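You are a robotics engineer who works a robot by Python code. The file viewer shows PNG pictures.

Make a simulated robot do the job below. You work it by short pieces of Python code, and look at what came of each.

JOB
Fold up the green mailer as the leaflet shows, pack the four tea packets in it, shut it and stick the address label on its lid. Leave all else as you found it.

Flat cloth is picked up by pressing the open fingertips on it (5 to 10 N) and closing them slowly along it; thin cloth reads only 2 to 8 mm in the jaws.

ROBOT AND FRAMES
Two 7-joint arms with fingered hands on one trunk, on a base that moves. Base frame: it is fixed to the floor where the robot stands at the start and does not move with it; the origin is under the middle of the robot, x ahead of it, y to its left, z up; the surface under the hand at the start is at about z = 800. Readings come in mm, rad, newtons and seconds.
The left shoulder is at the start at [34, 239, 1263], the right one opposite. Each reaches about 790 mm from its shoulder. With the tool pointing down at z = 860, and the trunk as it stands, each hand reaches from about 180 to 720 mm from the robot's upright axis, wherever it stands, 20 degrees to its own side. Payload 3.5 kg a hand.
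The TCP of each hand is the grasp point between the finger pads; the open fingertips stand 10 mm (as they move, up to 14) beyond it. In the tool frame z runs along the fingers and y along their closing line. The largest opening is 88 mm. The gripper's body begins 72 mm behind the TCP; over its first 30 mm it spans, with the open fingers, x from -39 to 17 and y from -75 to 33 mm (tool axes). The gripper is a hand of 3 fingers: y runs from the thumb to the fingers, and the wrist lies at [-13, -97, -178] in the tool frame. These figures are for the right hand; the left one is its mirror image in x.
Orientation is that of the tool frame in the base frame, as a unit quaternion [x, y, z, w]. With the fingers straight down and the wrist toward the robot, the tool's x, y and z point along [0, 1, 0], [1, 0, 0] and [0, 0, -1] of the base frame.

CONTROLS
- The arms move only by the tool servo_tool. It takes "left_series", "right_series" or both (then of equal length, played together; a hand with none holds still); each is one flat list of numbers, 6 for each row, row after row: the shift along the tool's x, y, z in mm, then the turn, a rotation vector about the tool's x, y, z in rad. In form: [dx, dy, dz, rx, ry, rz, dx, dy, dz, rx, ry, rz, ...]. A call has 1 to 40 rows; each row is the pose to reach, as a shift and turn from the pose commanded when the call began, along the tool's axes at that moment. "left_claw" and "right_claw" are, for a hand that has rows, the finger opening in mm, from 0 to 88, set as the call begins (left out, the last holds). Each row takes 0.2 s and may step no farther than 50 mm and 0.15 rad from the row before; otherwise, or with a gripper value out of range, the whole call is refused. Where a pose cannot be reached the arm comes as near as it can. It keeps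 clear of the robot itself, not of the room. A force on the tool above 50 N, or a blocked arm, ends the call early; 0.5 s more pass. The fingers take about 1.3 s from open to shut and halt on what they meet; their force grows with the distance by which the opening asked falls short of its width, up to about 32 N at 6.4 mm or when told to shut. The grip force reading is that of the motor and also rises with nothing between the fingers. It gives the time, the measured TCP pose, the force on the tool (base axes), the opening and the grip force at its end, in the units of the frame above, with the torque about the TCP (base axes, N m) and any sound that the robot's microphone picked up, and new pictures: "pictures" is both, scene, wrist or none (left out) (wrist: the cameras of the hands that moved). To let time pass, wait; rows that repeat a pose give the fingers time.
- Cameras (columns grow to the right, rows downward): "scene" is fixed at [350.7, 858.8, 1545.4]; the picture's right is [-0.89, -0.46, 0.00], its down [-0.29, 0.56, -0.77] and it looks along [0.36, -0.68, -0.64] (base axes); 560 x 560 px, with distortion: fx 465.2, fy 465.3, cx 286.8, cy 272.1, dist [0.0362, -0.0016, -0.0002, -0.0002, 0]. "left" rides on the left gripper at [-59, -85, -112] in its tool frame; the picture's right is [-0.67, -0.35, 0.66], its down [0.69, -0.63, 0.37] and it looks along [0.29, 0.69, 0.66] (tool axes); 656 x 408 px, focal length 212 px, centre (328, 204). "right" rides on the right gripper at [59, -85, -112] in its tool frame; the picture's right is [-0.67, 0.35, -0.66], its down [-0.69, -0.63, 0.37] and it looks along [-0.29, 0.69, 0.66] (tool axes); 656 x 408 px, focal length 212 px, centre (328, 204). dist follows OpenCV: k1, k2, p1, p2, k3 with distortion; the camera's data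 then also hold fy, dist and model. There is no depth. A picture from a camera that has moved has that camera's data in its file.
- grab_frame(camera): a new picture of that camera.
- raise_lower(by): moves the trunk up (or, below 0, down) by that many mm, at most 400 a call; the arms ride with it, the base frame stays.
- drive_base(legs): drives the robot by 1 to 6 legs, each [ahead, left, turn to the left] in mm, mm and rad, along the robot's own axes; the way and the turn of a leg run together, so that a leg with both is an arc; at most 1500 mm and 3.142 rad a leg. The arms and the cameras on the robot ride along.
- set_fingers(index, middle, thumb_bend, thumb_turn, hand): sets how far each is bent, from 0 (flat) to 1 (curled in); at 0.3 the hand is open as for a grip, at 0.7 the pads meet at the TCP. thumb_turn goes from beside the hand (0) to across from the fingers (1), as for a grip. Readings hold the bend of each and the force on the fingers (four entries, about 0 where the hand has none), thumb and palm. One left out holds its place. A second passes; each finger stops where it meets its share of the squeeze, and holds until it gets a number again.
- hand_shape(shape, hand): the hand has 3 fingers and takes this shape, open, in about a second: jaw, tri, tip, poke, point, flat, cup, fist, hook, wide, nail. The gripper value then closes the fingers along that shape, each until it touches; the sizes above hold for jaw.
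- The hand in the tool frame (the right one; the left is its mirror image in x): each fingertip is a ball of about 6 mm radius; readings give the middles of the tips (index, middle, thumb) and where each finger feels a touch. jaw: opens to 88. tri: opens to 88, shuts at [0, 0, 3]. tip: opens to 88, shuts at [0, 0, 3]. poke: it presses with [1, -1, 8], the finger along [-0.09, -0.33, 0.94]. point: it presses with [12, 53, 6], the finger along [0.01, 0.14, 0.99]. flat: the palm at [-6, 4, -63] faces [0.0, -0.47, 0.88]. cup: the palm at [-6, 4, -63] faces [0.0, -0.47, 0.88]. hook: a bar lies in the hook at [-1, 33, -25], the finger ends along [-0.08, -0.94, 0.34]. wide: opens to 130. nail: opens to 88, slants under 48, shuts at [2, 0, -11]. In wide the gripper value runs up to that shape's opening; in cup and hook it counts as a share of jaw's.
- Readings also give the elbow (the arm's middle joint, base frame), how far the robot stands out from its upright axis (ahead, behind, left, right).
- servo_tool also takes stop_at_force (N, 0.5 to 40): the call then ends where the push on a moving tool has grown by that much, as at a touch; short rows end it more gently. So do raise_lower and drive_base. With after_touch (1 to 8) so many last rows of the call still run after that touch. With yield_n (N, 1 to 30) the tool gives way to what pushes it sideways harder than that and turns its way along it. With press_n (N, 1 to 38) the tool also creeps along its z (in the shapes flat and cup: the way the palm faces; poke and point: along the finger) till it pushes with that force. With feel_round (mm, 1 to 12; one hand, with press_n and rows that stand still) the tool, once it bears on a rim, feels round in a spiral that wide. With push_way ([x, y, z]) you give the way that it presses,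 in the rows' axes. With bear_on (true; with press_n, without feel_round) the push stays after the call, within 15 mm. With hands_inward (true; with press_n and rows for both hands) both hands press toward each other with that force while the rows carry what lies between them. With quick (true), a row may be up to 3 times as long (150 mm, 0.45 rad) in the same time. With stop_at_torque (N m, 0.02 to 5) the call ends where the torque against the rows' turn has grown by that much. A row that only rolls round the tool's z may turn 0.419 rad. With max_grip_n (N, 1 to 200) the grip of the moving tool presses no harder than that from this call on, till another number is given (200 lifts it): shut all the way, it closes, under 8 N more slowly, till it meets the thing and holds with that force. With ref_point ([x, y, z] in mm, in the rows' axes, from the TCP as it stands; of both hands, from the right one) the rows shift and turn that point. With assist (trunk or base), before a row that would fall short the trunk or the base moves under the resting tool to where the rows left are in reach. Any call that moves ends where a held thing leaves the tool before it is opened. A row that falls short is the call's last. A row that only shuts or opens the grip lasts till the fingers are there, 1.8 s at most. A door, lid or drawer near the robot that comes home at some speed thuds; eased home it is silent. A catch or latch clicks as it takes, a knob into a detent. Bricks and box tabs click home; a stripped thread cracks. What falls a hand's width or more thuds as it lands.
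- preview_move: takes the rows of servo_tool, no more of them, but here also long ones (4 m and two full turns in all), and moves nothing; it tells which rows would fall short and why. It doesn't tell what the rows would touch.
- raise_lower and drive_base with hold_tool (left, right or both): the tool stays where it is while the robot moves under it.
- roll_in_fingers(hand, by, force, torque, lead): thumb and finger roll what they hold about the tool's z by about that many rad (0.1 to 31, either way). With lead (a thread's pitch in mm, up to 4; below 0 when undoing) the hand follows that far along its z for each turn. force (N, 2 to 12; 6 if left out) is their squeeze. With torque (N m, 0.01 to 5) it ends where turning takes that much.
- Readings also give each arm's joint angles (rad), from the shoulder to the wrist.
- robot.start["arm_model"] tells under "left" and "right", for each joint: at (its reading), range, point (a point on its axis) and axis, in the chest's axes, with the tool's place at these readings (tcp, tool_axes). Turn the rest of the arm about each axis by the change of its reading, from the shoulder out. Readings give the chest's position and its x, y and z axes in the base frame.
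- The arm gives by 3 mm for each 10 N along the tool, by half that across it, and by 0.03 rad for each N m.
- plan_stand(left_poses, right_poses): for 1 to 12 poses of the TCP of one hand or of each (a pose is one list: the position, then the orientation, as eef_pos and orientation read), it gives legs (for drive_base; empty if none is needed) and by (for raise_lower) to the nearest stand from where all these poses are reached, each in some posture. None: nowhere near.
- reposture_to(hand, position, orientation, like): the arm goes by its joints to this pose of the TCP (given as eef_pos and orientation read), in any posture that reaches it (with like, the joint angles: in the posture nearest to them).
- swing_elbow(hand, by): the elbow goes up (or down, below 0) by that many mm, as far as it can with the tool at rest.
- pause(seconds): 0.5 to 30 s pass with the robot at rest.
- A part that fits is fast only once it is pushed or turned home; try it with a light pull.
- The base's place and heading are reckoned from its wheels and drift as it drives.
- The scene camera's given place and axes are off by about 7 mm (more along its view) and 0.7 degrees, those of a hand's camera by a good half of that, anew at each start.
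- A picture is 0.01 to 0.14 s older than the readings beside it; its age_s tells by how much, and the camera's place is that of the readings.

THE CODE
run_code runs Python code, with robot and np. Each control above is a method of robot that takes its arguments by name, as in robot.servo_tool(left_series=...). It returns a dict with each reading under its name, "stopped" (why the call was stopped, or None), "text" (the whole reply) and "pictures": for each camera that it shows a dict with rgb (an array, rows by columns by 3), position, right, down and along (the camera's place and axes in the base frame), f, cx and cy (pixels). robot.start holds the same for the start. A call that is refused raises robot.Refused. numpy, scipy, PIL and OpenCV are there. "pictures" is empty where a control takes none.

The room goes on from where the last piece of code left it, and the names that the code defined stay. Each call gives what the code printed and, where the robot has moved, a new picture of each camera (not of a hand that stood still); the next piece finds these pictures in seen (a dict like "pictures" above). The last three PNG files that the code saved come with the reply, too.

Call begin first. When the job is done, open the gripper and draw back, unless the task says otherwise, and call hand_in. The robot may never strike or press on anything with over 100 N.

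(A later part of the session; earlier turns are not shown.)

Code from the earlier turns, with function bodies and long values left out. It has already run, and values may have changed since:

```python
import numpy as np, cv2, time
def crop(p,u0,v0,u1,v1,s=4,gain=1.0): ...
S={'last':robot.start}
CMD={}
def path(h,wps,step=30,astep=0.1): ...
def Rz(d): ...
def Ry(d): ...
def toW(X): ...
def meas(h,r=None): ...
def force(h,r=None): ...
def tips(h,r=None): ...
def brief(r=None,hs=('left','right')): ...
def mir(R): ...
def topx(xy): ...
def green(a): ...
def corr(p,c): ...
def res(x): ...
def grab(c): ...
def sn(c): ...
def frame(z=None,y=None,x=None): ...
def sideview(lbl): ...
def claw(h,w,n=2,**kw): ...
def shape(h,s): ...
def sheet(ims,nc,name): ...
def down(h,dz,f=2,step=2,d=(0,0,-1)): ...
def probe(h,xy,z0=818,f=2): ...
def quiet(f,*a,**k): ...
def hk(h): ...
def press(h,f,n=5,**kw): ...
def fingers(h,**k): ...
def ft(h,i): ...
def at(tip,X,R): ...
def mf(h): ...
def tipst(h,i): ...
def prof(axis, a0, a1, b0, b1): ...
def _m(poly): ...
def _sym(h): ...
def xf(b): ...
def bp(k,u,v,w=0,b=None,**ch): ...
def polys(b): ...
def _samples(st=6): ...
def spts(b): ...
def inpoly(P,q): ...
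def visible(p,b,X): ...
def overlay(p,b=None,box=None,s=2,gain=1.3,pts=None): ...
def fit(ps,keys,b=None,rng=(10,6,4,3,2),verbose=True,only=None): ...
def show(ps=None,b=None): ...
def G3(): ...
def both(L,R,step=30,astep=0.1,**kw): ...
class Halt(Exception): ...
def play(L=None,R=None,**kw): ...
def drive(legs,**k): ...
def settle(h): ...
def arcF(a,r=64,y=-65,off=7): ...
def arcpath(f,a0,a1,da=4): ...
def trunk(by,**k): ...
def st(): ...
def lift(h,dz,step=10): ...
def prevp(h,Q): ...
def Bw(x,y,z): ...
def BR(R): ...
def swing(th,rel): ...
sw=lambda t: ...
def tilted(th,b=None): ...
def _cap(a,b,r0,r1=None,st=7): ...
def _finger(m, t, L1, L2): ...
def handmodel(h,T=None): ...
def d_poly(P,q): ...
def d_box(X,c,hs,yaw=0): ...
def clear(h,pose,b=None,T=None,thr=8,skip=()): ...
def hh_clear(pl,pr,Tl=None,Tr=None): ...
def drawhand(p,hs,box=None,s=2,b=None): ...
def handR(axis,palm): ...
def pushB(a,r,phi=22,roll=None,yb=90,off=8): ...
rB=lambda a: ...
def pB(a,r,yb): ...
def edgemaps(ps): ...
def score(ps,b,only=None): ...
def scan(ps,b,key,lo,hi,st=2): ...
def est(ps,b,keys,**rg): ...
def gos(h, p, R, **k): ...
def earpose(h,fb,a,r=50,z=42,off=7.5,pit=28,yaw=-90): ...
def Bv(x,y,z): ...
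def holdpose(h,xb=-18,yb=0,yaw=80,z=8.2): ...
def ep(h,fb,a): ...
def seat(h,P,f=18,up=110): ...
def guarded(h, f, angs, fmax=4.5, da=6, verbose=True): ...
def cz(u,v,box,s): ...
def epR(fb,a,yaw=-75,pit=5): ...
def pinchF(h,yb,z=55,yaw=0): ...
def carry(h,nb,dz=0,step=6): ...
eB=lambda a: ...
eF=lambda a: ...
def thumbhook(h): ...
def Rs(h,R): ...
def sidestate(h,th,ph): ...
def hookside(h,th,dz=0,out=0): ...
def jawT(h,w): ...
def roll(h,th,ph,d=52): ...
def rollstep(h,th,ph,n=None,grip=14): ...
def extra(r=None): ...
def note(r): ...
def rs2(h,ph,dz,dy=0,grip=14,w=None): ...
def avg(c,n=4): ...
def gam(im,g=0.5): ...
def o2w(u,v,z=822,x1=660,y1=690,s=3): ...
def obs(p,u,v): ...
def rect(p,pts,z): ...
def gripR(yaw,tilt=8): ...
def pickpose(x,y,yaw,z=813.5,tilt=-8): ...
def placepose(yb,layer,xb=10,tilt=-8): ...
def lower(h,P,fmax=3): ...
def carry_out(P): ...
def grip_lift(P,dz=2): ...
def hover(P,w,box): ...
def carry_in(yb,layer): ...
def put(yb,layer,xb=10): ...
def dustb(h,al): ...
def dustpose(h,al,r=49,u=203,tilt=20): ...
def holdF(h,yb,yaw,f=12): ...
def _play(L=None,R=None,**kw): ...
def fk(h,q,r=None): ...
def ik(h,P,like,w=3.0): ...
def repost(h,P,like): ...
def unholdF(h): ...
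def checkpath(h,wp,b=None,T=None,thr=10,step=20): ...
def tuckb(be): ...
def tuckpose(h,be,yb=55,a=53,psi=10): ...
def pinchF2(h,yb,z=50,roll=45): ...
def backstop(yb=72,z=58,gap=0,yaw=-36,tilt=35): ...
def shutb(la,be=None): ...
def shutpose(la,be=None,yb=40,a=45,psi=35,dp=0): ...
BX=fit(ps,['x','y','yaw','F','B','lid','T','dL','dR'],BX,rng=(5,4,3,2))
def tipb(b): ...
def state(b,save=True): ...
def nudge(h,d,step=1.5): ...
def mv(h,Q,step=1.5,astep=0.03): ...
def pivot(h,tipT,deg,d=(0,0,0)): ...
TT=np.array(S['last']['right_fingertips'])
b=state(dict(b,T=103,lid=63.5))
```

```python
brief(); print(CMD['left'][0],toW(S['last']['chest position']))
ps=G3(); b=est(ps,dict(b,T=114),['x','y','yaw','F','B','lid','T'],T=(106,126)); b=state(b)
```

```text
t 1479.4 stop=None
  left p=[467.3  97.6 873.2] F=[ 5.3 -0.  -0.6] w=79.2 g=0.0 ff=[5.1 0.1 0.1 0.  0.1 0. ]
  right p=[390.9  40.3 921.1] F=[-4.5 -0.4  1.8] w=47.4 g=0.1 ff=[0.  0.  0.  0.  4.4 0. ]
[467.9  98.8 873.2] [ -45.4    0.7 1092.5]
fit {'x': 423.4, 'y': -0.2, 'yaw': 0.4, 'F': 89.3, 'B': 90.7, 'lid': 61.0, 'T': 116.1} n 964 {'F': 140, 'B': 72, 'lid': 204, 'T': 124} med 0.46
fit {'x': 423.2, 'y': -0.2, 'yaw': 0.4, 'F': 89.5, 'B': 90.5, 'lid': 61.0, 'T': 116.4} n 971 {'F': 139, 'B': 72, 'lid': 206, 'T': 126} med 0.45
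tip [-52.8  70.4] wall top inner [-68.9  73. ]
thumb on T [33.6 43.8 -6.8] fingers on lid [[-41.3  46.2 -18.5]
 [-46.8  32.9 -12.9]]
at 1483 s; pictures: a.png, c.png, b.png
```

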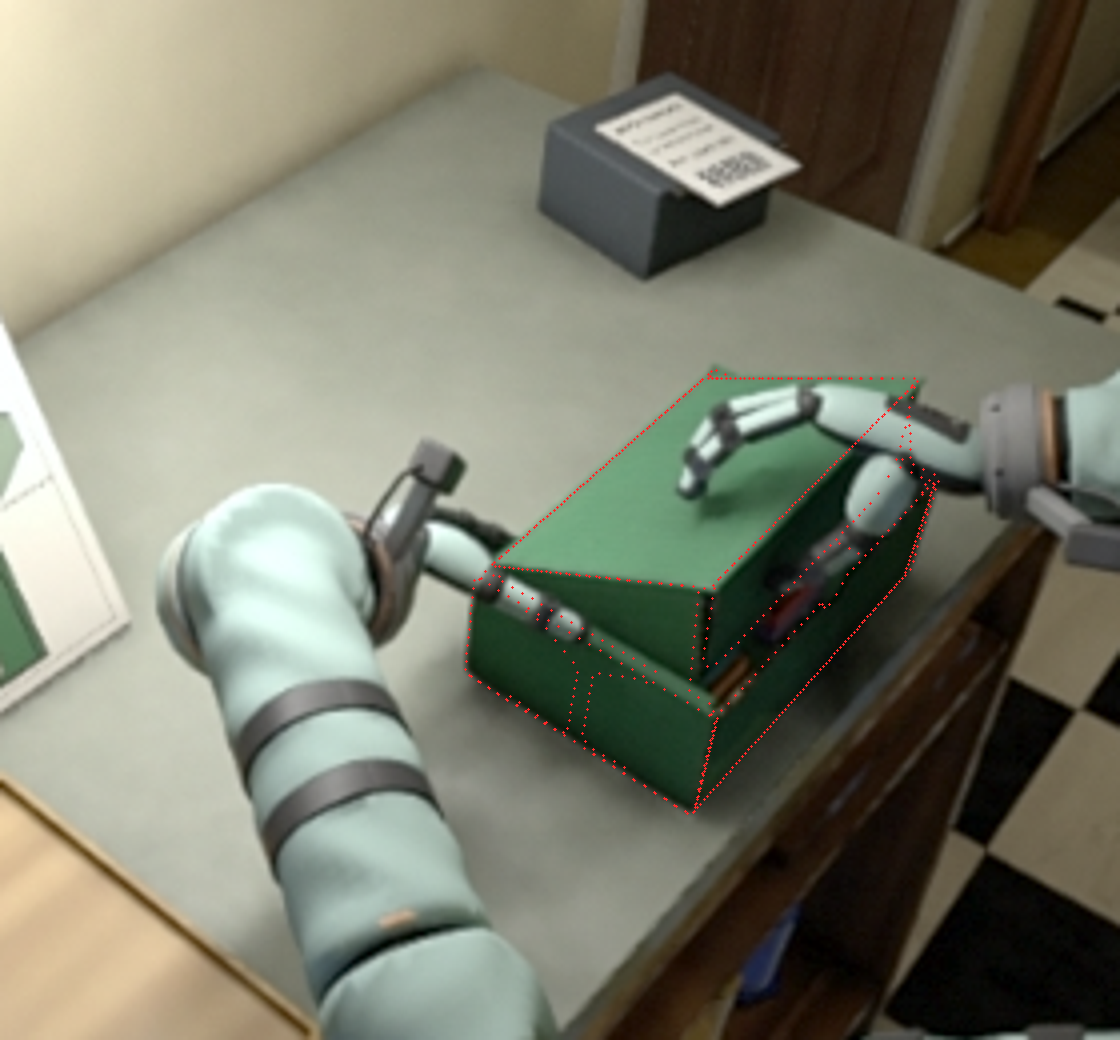

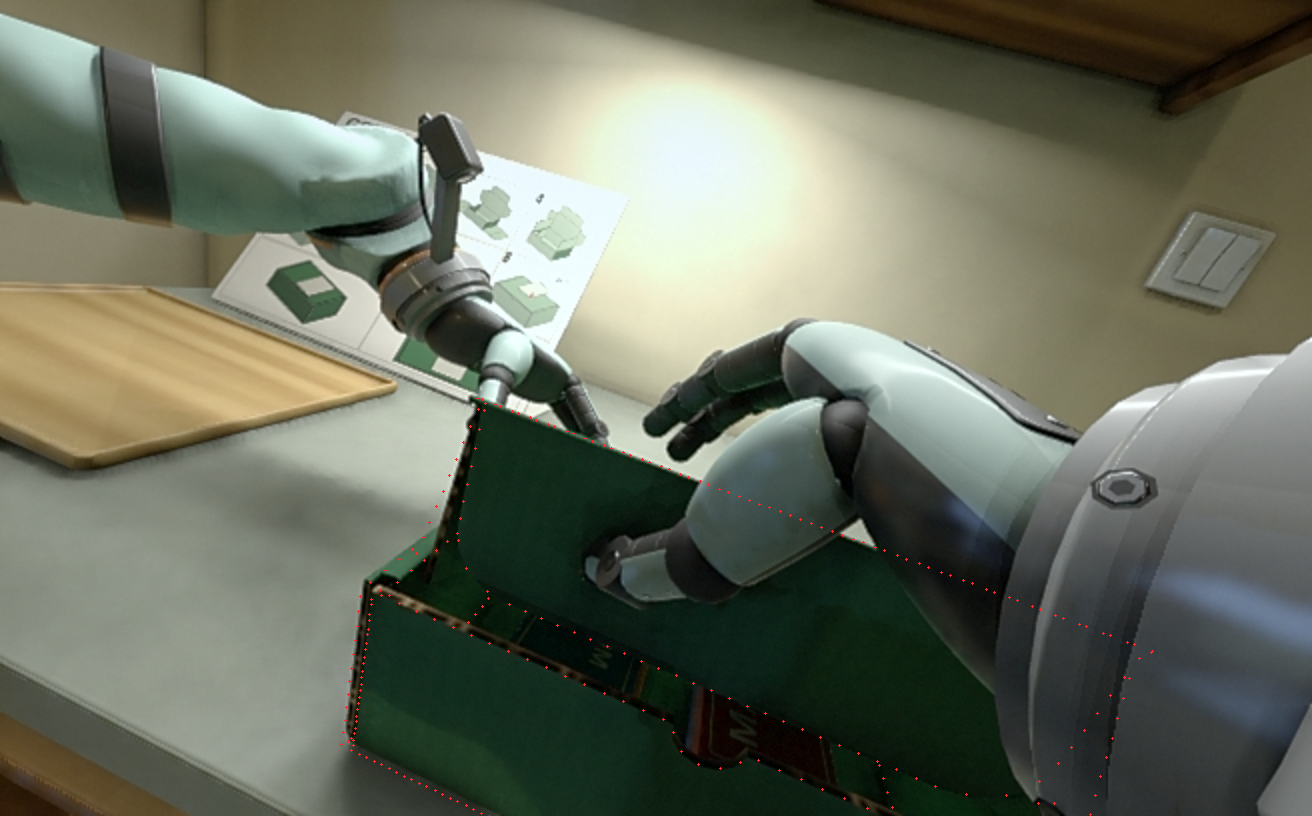

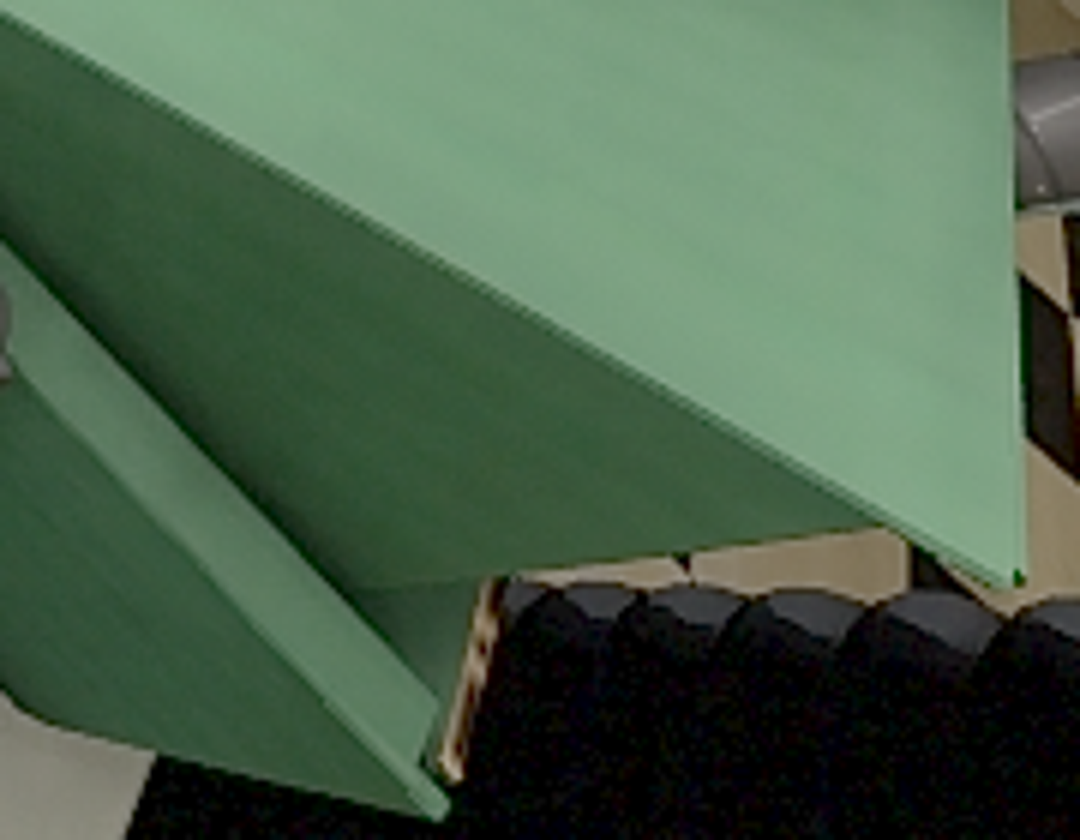

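```python
BX.update({k:b[k] for k in('x','y','yaw','F','B')})
TT=np.array(S['last']['right_fingertips'])
def wedge(la,be,a=33.6,gap=0):
    b_=dict(BX,lid=la,T=be); Xt=bp('T',276.3+a,44,-6.9,b=b_); R0=CMD['right'][1]; Rl,tl=xf(b_)['lid']; dg=0
    for k in range(15):
        Rn=Rz(BX['yaw'])@Ry(dg)@Rz(-BX['yaw'])@R0; Q=(Xt-Rn@TT[2],Rn)
        g=max((((Q[0]+Rn@t)-tl)@Rl)[2] for t in TT[:2])+7.1+gap; dg-=0.7*g
    return Q,dg
off=meas('right')[0]-CMD['right'][0]; print(off)
for la,be,gap in((63,112,4),(65.5,107,2),(68,103,0.5)):
    Q,dg=wedge(la,be,gap=gap); print(Q[0]-CMD['right'][0],dg,clear('right',Q,dict(BX,lid=la,T=be),thr=4))
    mv('right',(Q[0]-off*0.5,Q[1]))
b=state(dict(b,T=103,lid=68))
```

```text
[-1.  -1.8  0.2]
[-4.8 -1.6 -3.6] -0.24464307385044087 thumbtip/T:-0
[-2.6 -0.4  1.8] [0.0, 0.0, 0.0, 0.0, 2.6, 0.0] 46.6 | other [ 2.1  1.4 -0.4]
[-4.5 -0.9 -4.7] -0.23308316876412255 thumbtip/T:-0 middletip/lid:2
[-1.8  0.7  1.4] [0.1, 0.1, 0.0, 0.0, 2.2, 0.0] 47.8 | other [ 1.   0.1 -0.2]
[-3.8 -0.9 -4.7] -0.6348552589845916 thumbtip/T:-0 middletip/lid:1
[ 0.2 -0.4  1.7] [0.1, 2.9, 0.0, 0.0, 2.1, 0.0] 49.3 | other [-0.2  0.6 -0.3]
fit {'x': 422.0, 'y': -0.4, 'yaw': 1.1, 'F': 89.0, 'B': 90.0, 'lid': 66.8, 'T': 101.7} n 907 {'F': 132, 'B': 72, 'lid': 199, 'T': 70} med 0.26
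tip [-68.3  60.6] wall top inner [-69.4  73. ]
thumb on T [40.2 45.4 -1.5] fingers on lid [[-42.4  47.5 -11.5]
 [-46.7  35.1  -5.8]]
at 1491 s; pictures: scene, right, a.png, c.png, b.png
```

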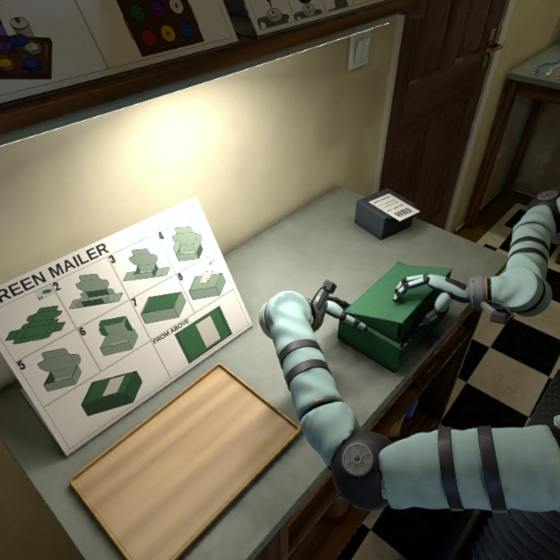

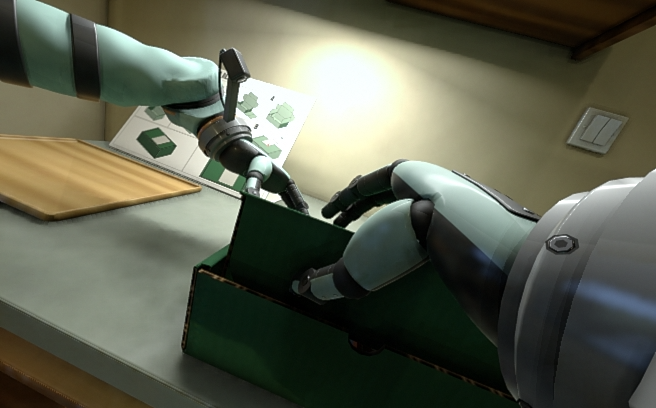

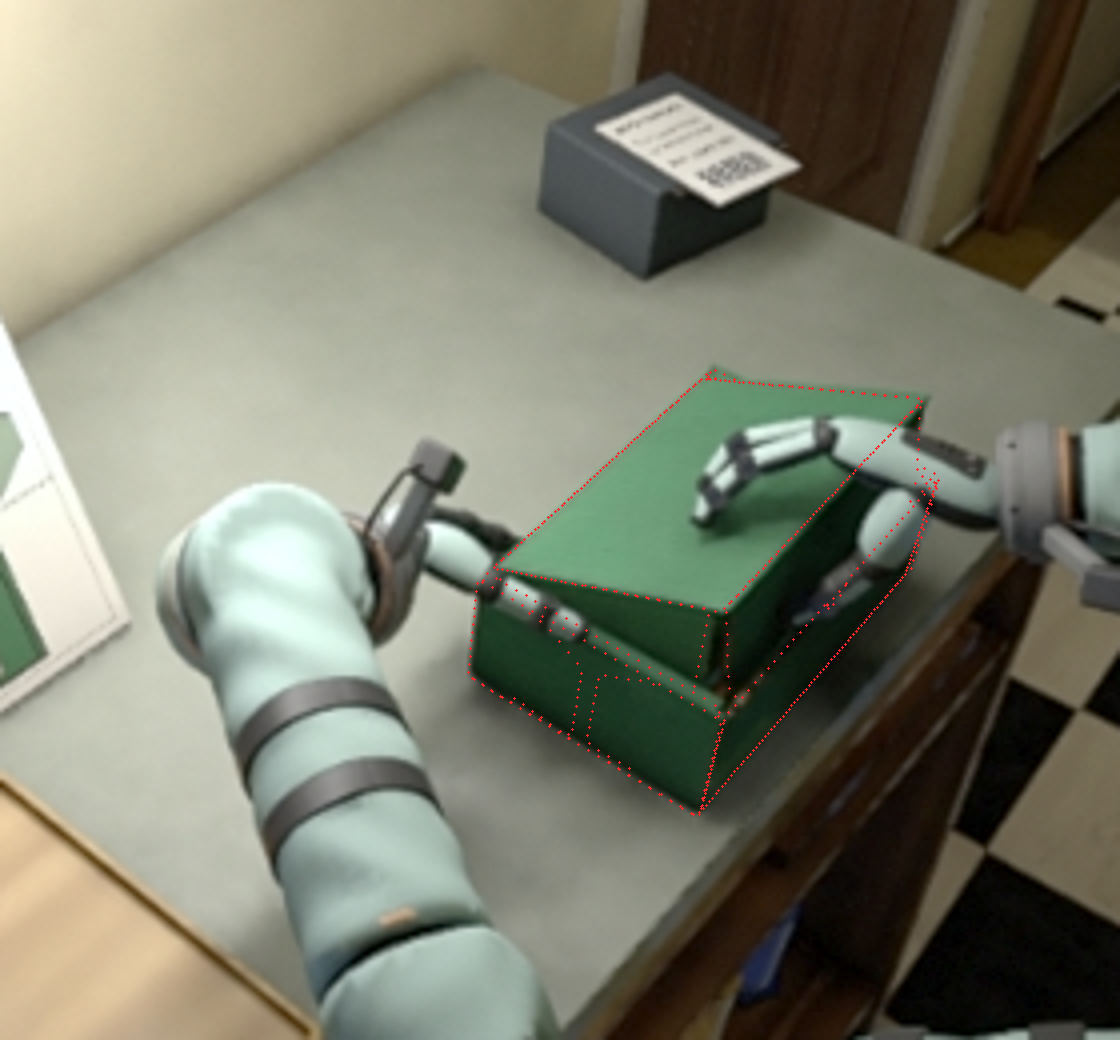

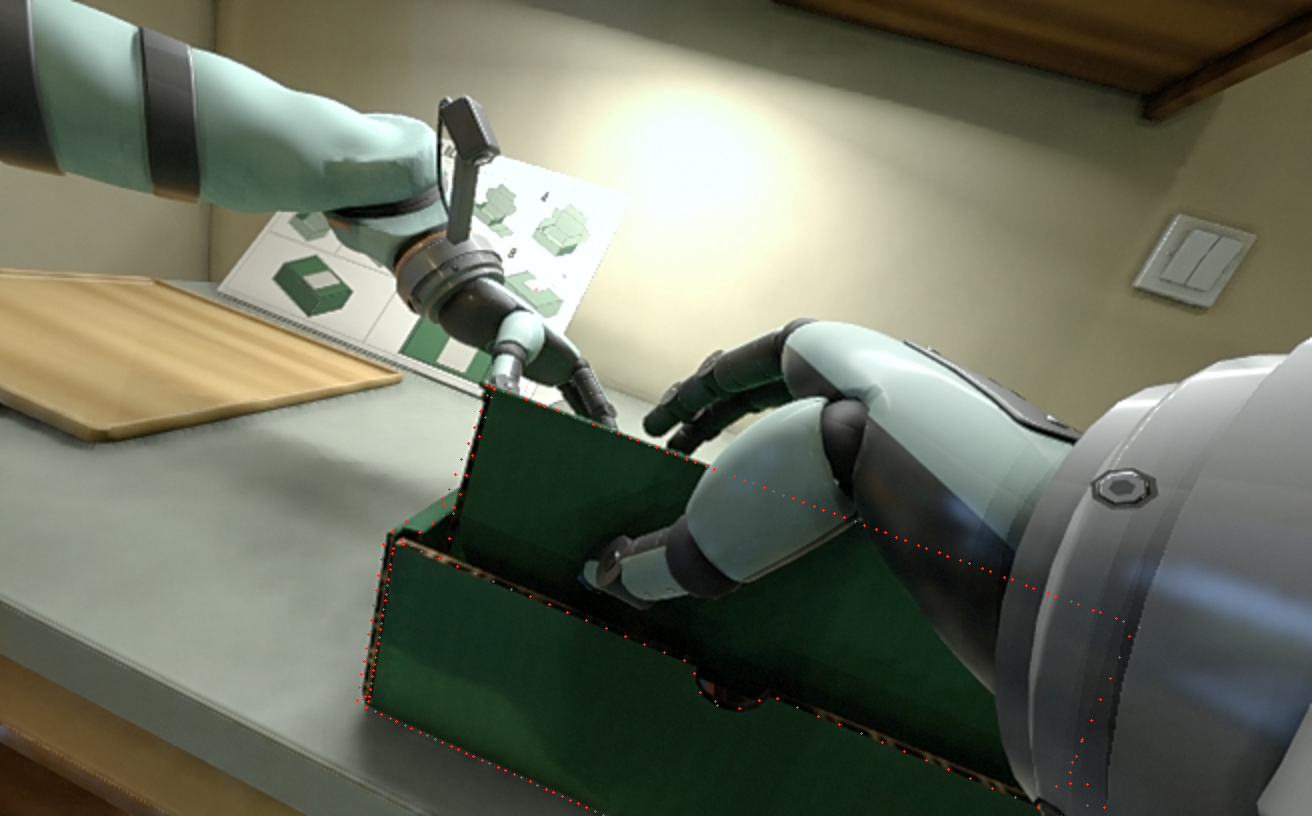

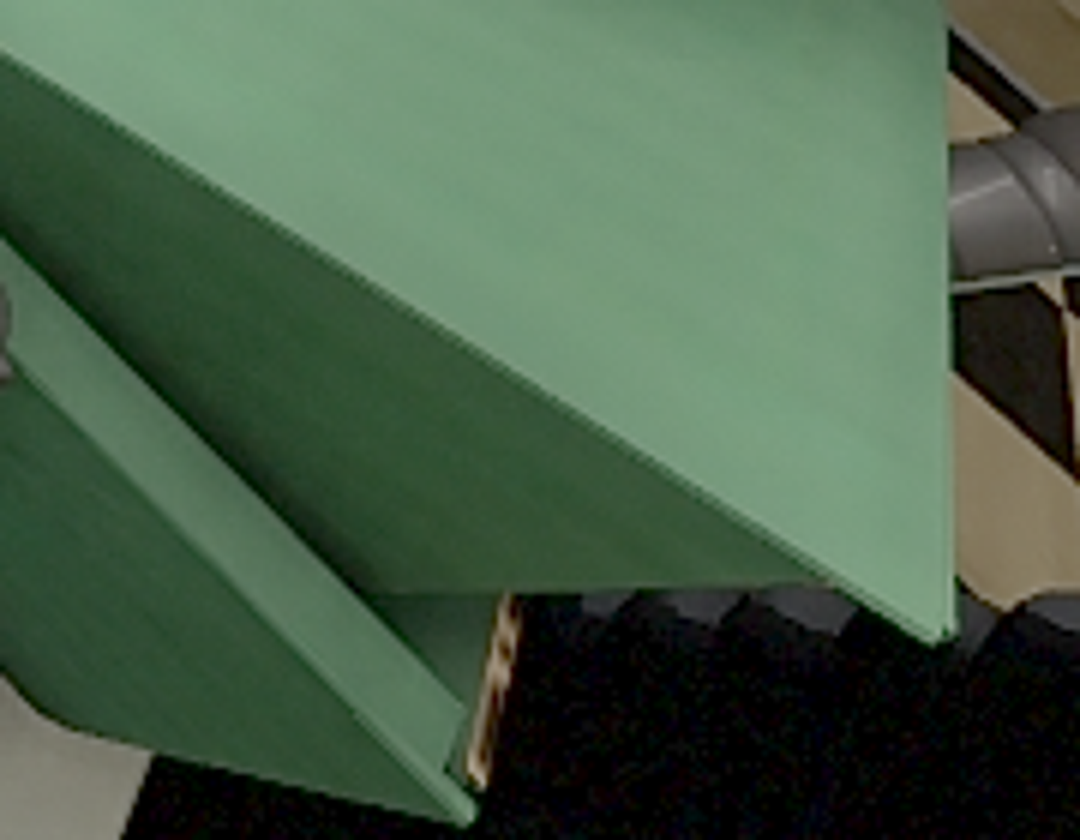

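```python
BX.update({k:b[k] for k in('x','y','yaw','F','B')})
TT=np.array(S['last']['right_fingertips']); print(TT)
p0,R0=CMD['right']; Rl,tl=xf(dict(BX,lid=66.8))['lid']; L0=((p0+R0@TT[1])-tl)@Rl; print(L0)
def lidpush(la):
    dg=np.interp(la,[66.8,70,78,90],[0,14,30,42]); Rn=Rz(BX['yaw'])@Ry(dg)@Rz(-BX['yaw'])@R0
    return at(TT[1],bp('lid',L0[0],L0[1],np.interp(la,[66.8,80],[L0[2],-6.8]),b=dict(BX,lid=la)),Rn)
for la in(68,70,74,78,84,90): print(la,lidpush(la)[0],clear('right',lidpush(la),dict(BX,lid=la,T=np.interp(la,[67,90],[102,88])),thr=8))
print(prevp('right',[lidpush(a) for a in(70,78,90)]))
a=guarded('right',lidpush,[66.8,68,70,74,78,82,86],fmax=7,da=0.6)
b=state(dict(b,T=92,lid=a or 86))
```

```text
[[  5.2  30.8   4.6]
 [ -9.   29.5   3.4]
 [ -0.7 -31.3   3.4]]
[232.5  35.1  -5.7]
68 [379.   41.2 908.8] middletip/lid:-1 thumbtip/T:1 indextip/lid:5 middle/lid:6 thumb/T:7
70 [377.4  41.2 910.6] middletip/lid:-1 thumbtip/T:5 indextip/lid:6 middle/lid:6
74 [375.4  41.1 909.3] middletip/lid:-1 middle/lid:6 indextip/lid:6
78 [374.3  41.1 907.8] middletip/lid:-0 middle/lid:5 indextip/lid:7
84 [373.2  41.1 901.7] middletip/lid:-0 middle/lid:5 indextip/lid:7
90 [373.3  41.1 895.2] middletip/lid:-0 middle/lid:3 indextip/lid:6
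every row is in reach
  68 [ 1.  -0.4  2.2] [0.1, 3.8, 0.1, 0.0, 1.6, 0.0] elb z 995
  70 [ 1.1 -0.2  1.4] [0.1, 0.7, 0.1, 0.1, 0.0, 0.1] elb z 1014
  74 [0.7 0.7 2.2] [0.0, 2.1, 0.0, 0.0, 0.0, 0.1] elb z 1024
  78 [0.5 0.6 1.4] [0.1, 0.3, 0.0, 0.0, 0.0, 0.1] elb z 1039
  82 [0.6 0.2 1.7] [0.0, 2.1, 0.0, 0.0, 0.0, 0.0] elb z 1041
  86 [-0.5  0.2 -0.2] [0.0, 0.2, 0.1, 0.0, 0.1, 0.0] elb z 1043
fit {'x': 422.3, 'y': 0.2, 'yaw': 1.4, 'F': 88.2, 'B': 91.8, 'lid': 84.5, 'T': 101.0} n 1195 {'F': 186, 'B': 86, 'lid': 257, 'T': 106} med 0.48
tip [-59.4  15.3] wall top inner [-70.5  73. ]
thumb on T [-20.   44.8  -8.7] fingers on lid [[-48.8  46.5 -14.8]
 [-46.2  33.4  -8.4]]
at 1503 s; pictures: scene, right, left, a.png, c.png, b.png
```

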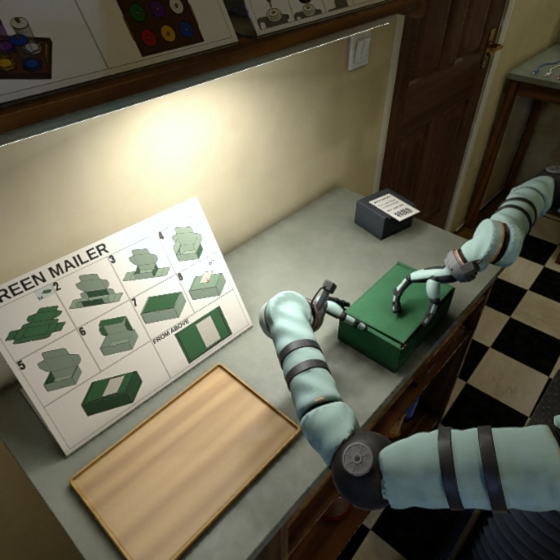

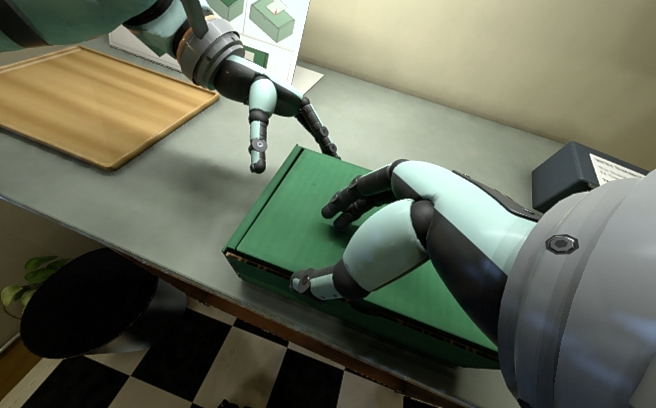

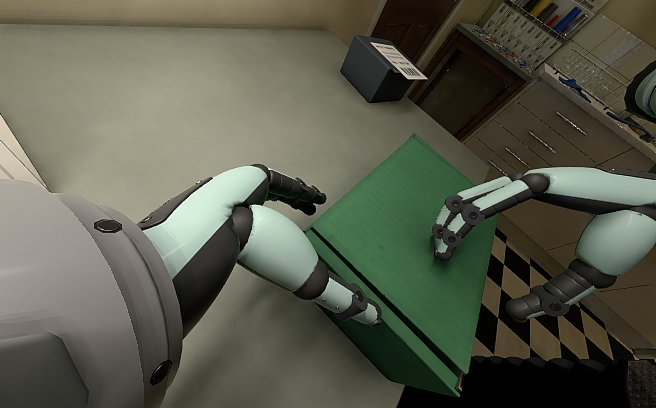

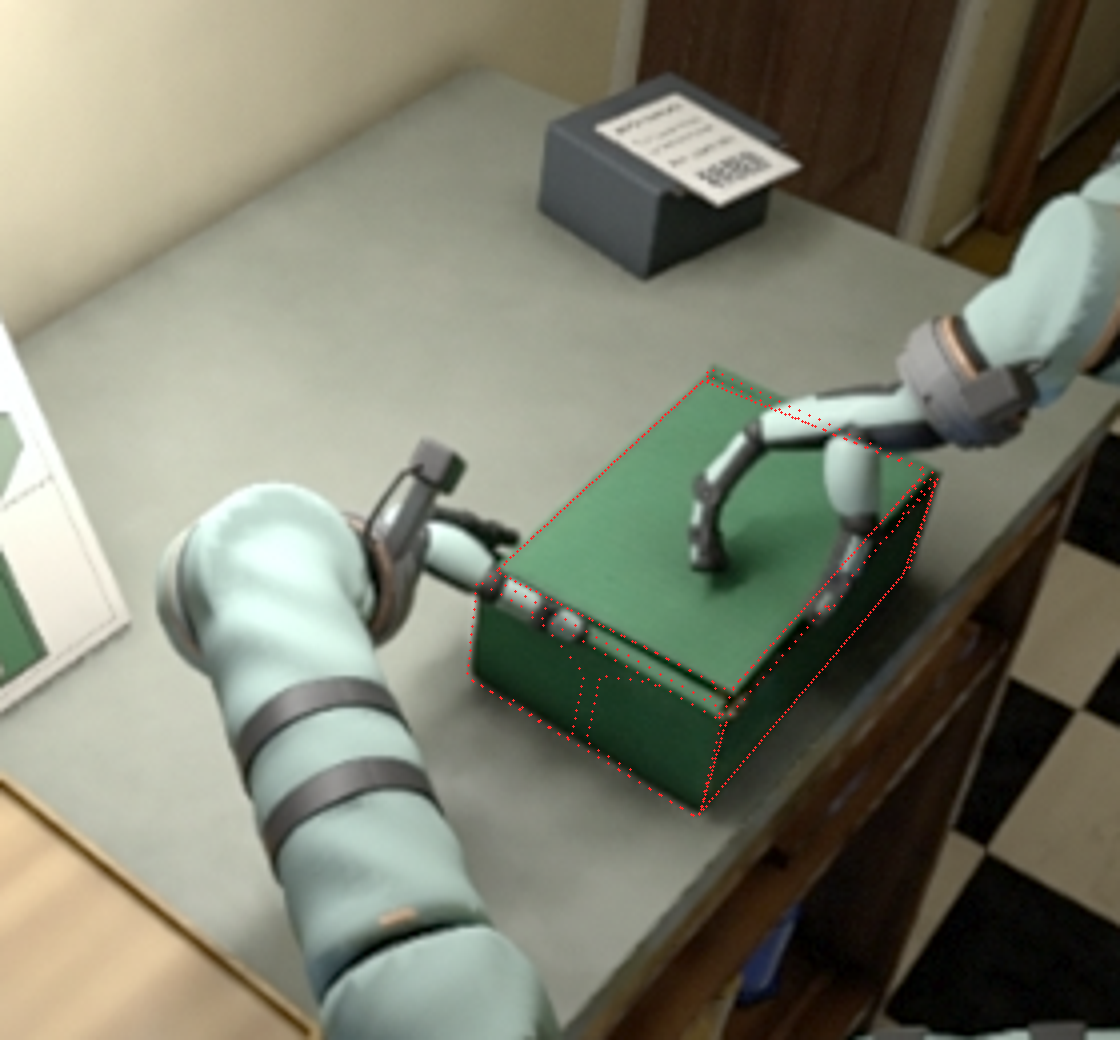

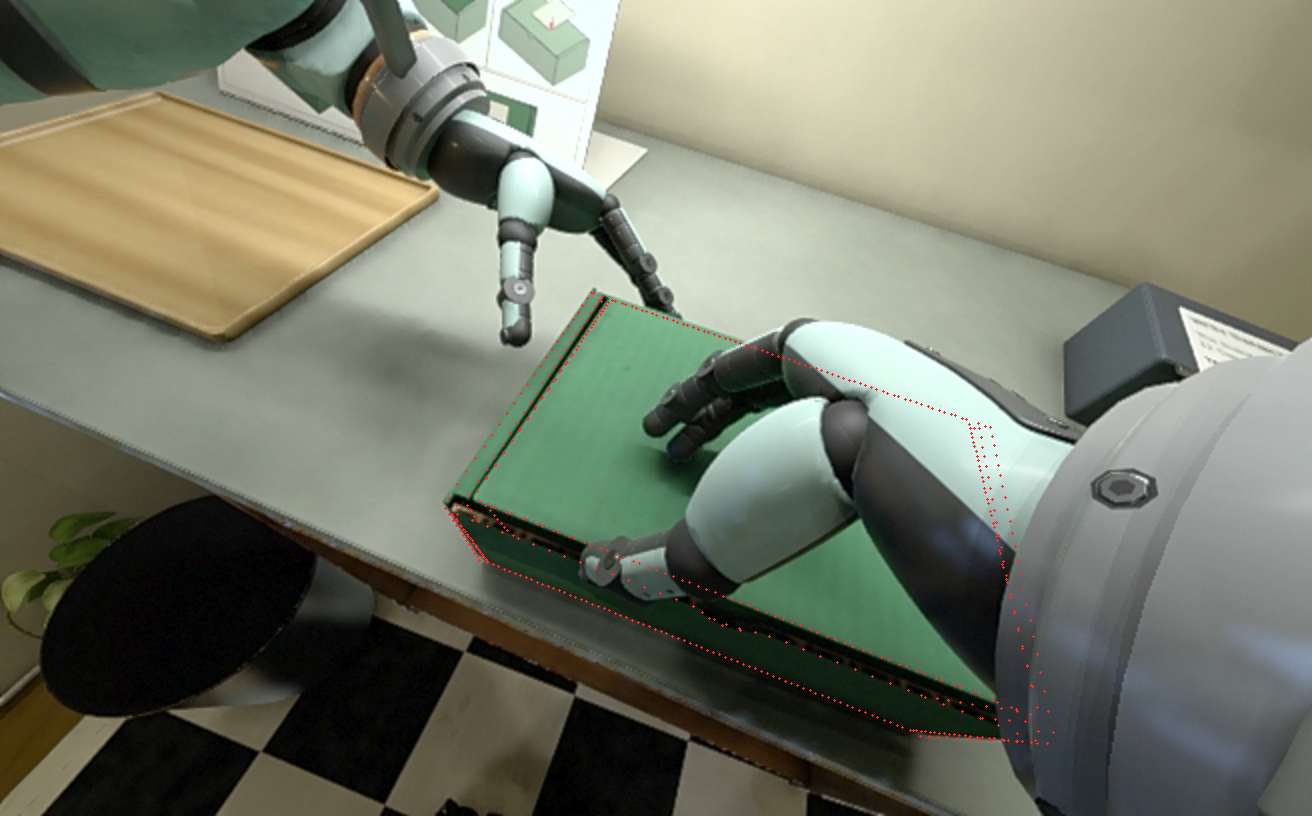

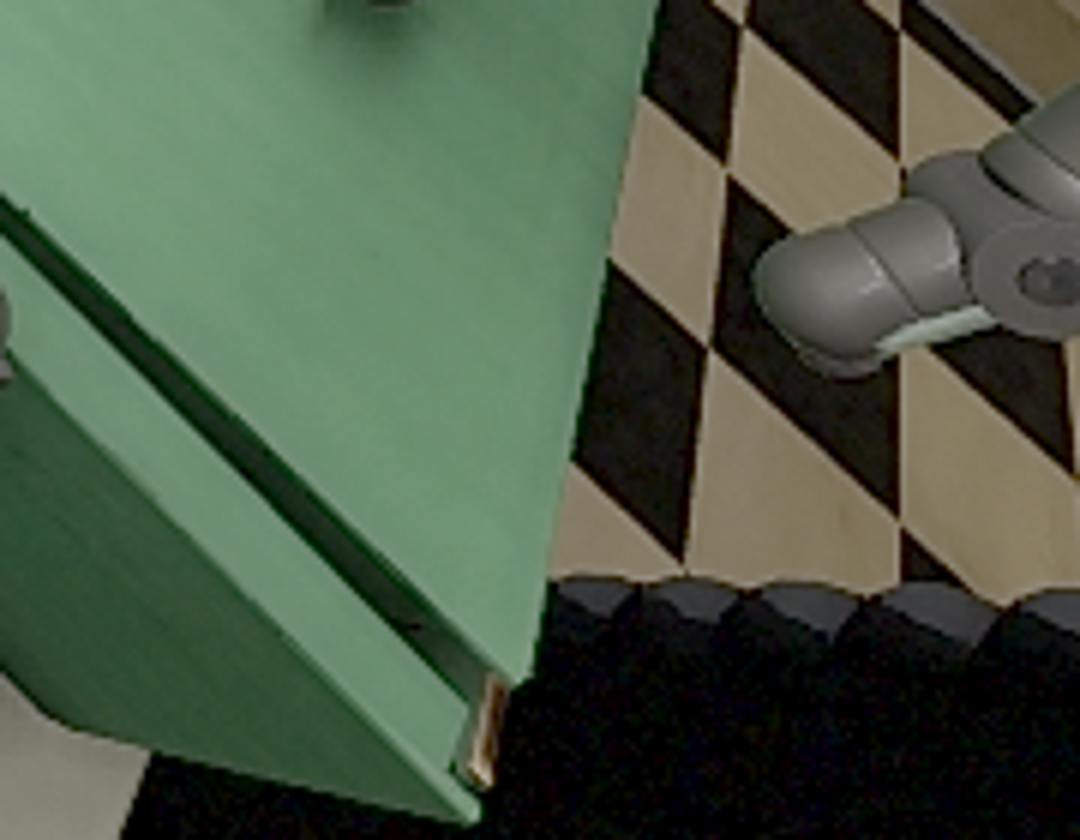

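```python
import inspect
r=guarded('right',lidpush,[86,87.5,89,90,91,92],fmax=7,da=0.6)
print(tips('right'), force('left'))
```

```text
87.5 [-0.   0.5  1.9] [0.0, 1.8, 0.0, 0.0, 0.0, 0.1] elb z 1044
  89 [-0.3 -0.   1.6] [0.0, 1.8, 0.0, 0.1, 0.0, 0.0] elb z 1047
  90 [-0.6  0.2  0.3] [0.0, 0.5, 0.0, 0.0, 0.0, 0.1] elb z 1044
  91 [0.  0.1 2.4] [0.1, 1.9, 0.1, 0.0, 0.0, 0.1] elb z 1044
  92 [0.2 0.6 3.4] [0.1, 4.0, 0.0, 0.0, 0.0, 0.1] elb z 1044
[[404.6  46.9 886.7]
 [401.2  33.8 881.1]
 [344.5  43.7 898. ]] [-0.7  0.5 -0.3]
at 1509 s; pictures: scene, right
```

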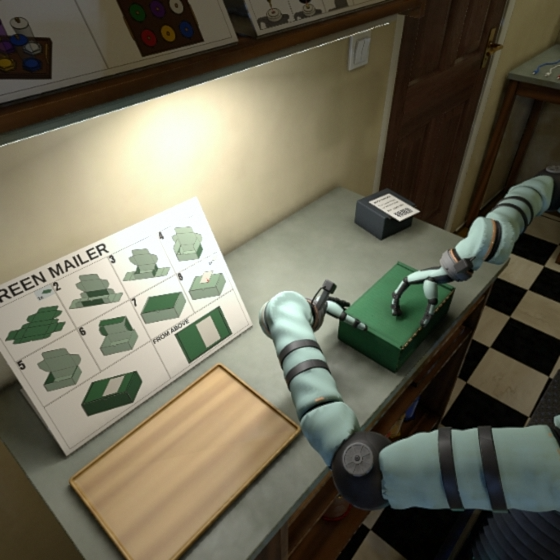

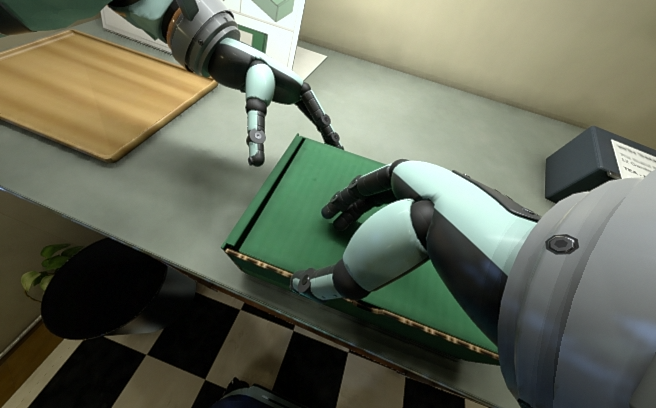

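```python
r=guarded('right',lidpush,[92,92.7,93.4],fmax=6,da=0.6)
print(tips('right'))
note(robot.pause(seconds=1.0))
r=guarded('right',lidpush,[93,91,89,87,85,82],fmax=9,da=1)
print(tips('right'))
```

```text
92.7 [ 0.5 -0.1  8.6] [0.1, 8.7, 0.0, 0.1, 0.0, 0.0] elb z 1042
  FORCE LIMIT at 92.7
[[404.7  47.4 885. ]
 [401.4  34.2 879.4]
 [344.5  44.  895.9]]
  91 [-1.4  0.5  4.5] [0.1, 4.3, 0.0, 0.0, 0.0, 0.0] elb z 1042
  89 [-0.  -0.1  0.2] [0.1, 0.2, 0.1, 0.0, 0.1, 0.0] elb z 1048
  87 [ 0.2 -0.5  0.9] [0.0, 0.4, 0.1, 0.0, 0.0, 0.0] elb z 1041
  85 [ 0.2 -0.1 -0.1] [0.0, 0.0, 0.0, 0.1, 0.0, 0.0] elb z 1042
  82 [ 0.2 -0.2  0.1] [0.1, 0.0, 0.0, 0.0, 0.1, 0.0] elb z 1040
[[405.8  47.1 899.4]
 [404.5  34.  891.7]
 [344.6  43.5 902.6]]
at 1517 s; pictures: scene, right
```

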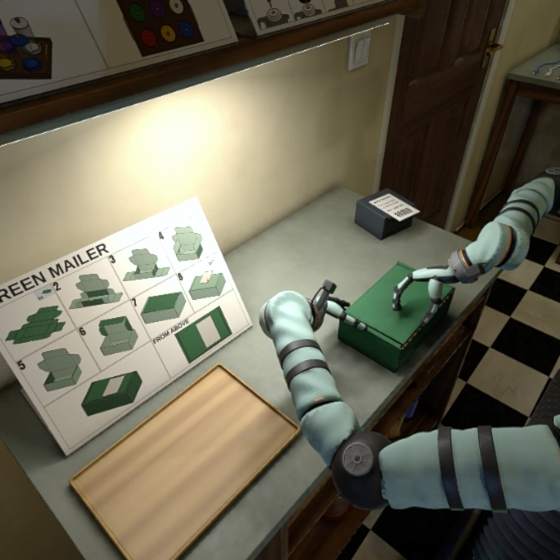

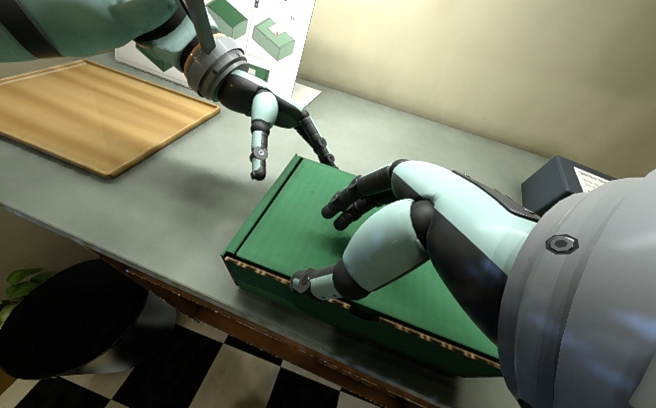

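```python
lift('right',40,8)
p,R=CMD['left']
mv('left',(p+np.array([8,70,5]),R),step=5)
p,R=CMD['left']
mv('left',(p+np.array([-10,100,30]),R),step=10)
print(meas('left')[0],meas('right')[0])
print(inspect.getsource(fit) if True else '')
```

```text
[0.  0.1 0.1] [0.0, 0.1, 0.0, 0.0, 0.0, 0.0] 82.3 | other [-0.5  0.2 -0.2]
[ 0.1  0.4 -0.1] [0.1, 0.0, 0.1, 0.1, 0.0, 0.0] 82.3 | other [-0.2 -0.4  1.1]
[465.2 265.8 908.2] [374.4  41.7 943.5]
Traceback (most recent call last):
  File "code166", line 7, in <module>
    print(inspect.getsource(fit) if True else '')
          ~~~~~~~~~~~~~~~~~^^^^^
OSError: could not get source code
at 1526 s; pictures: scene, right, left
```

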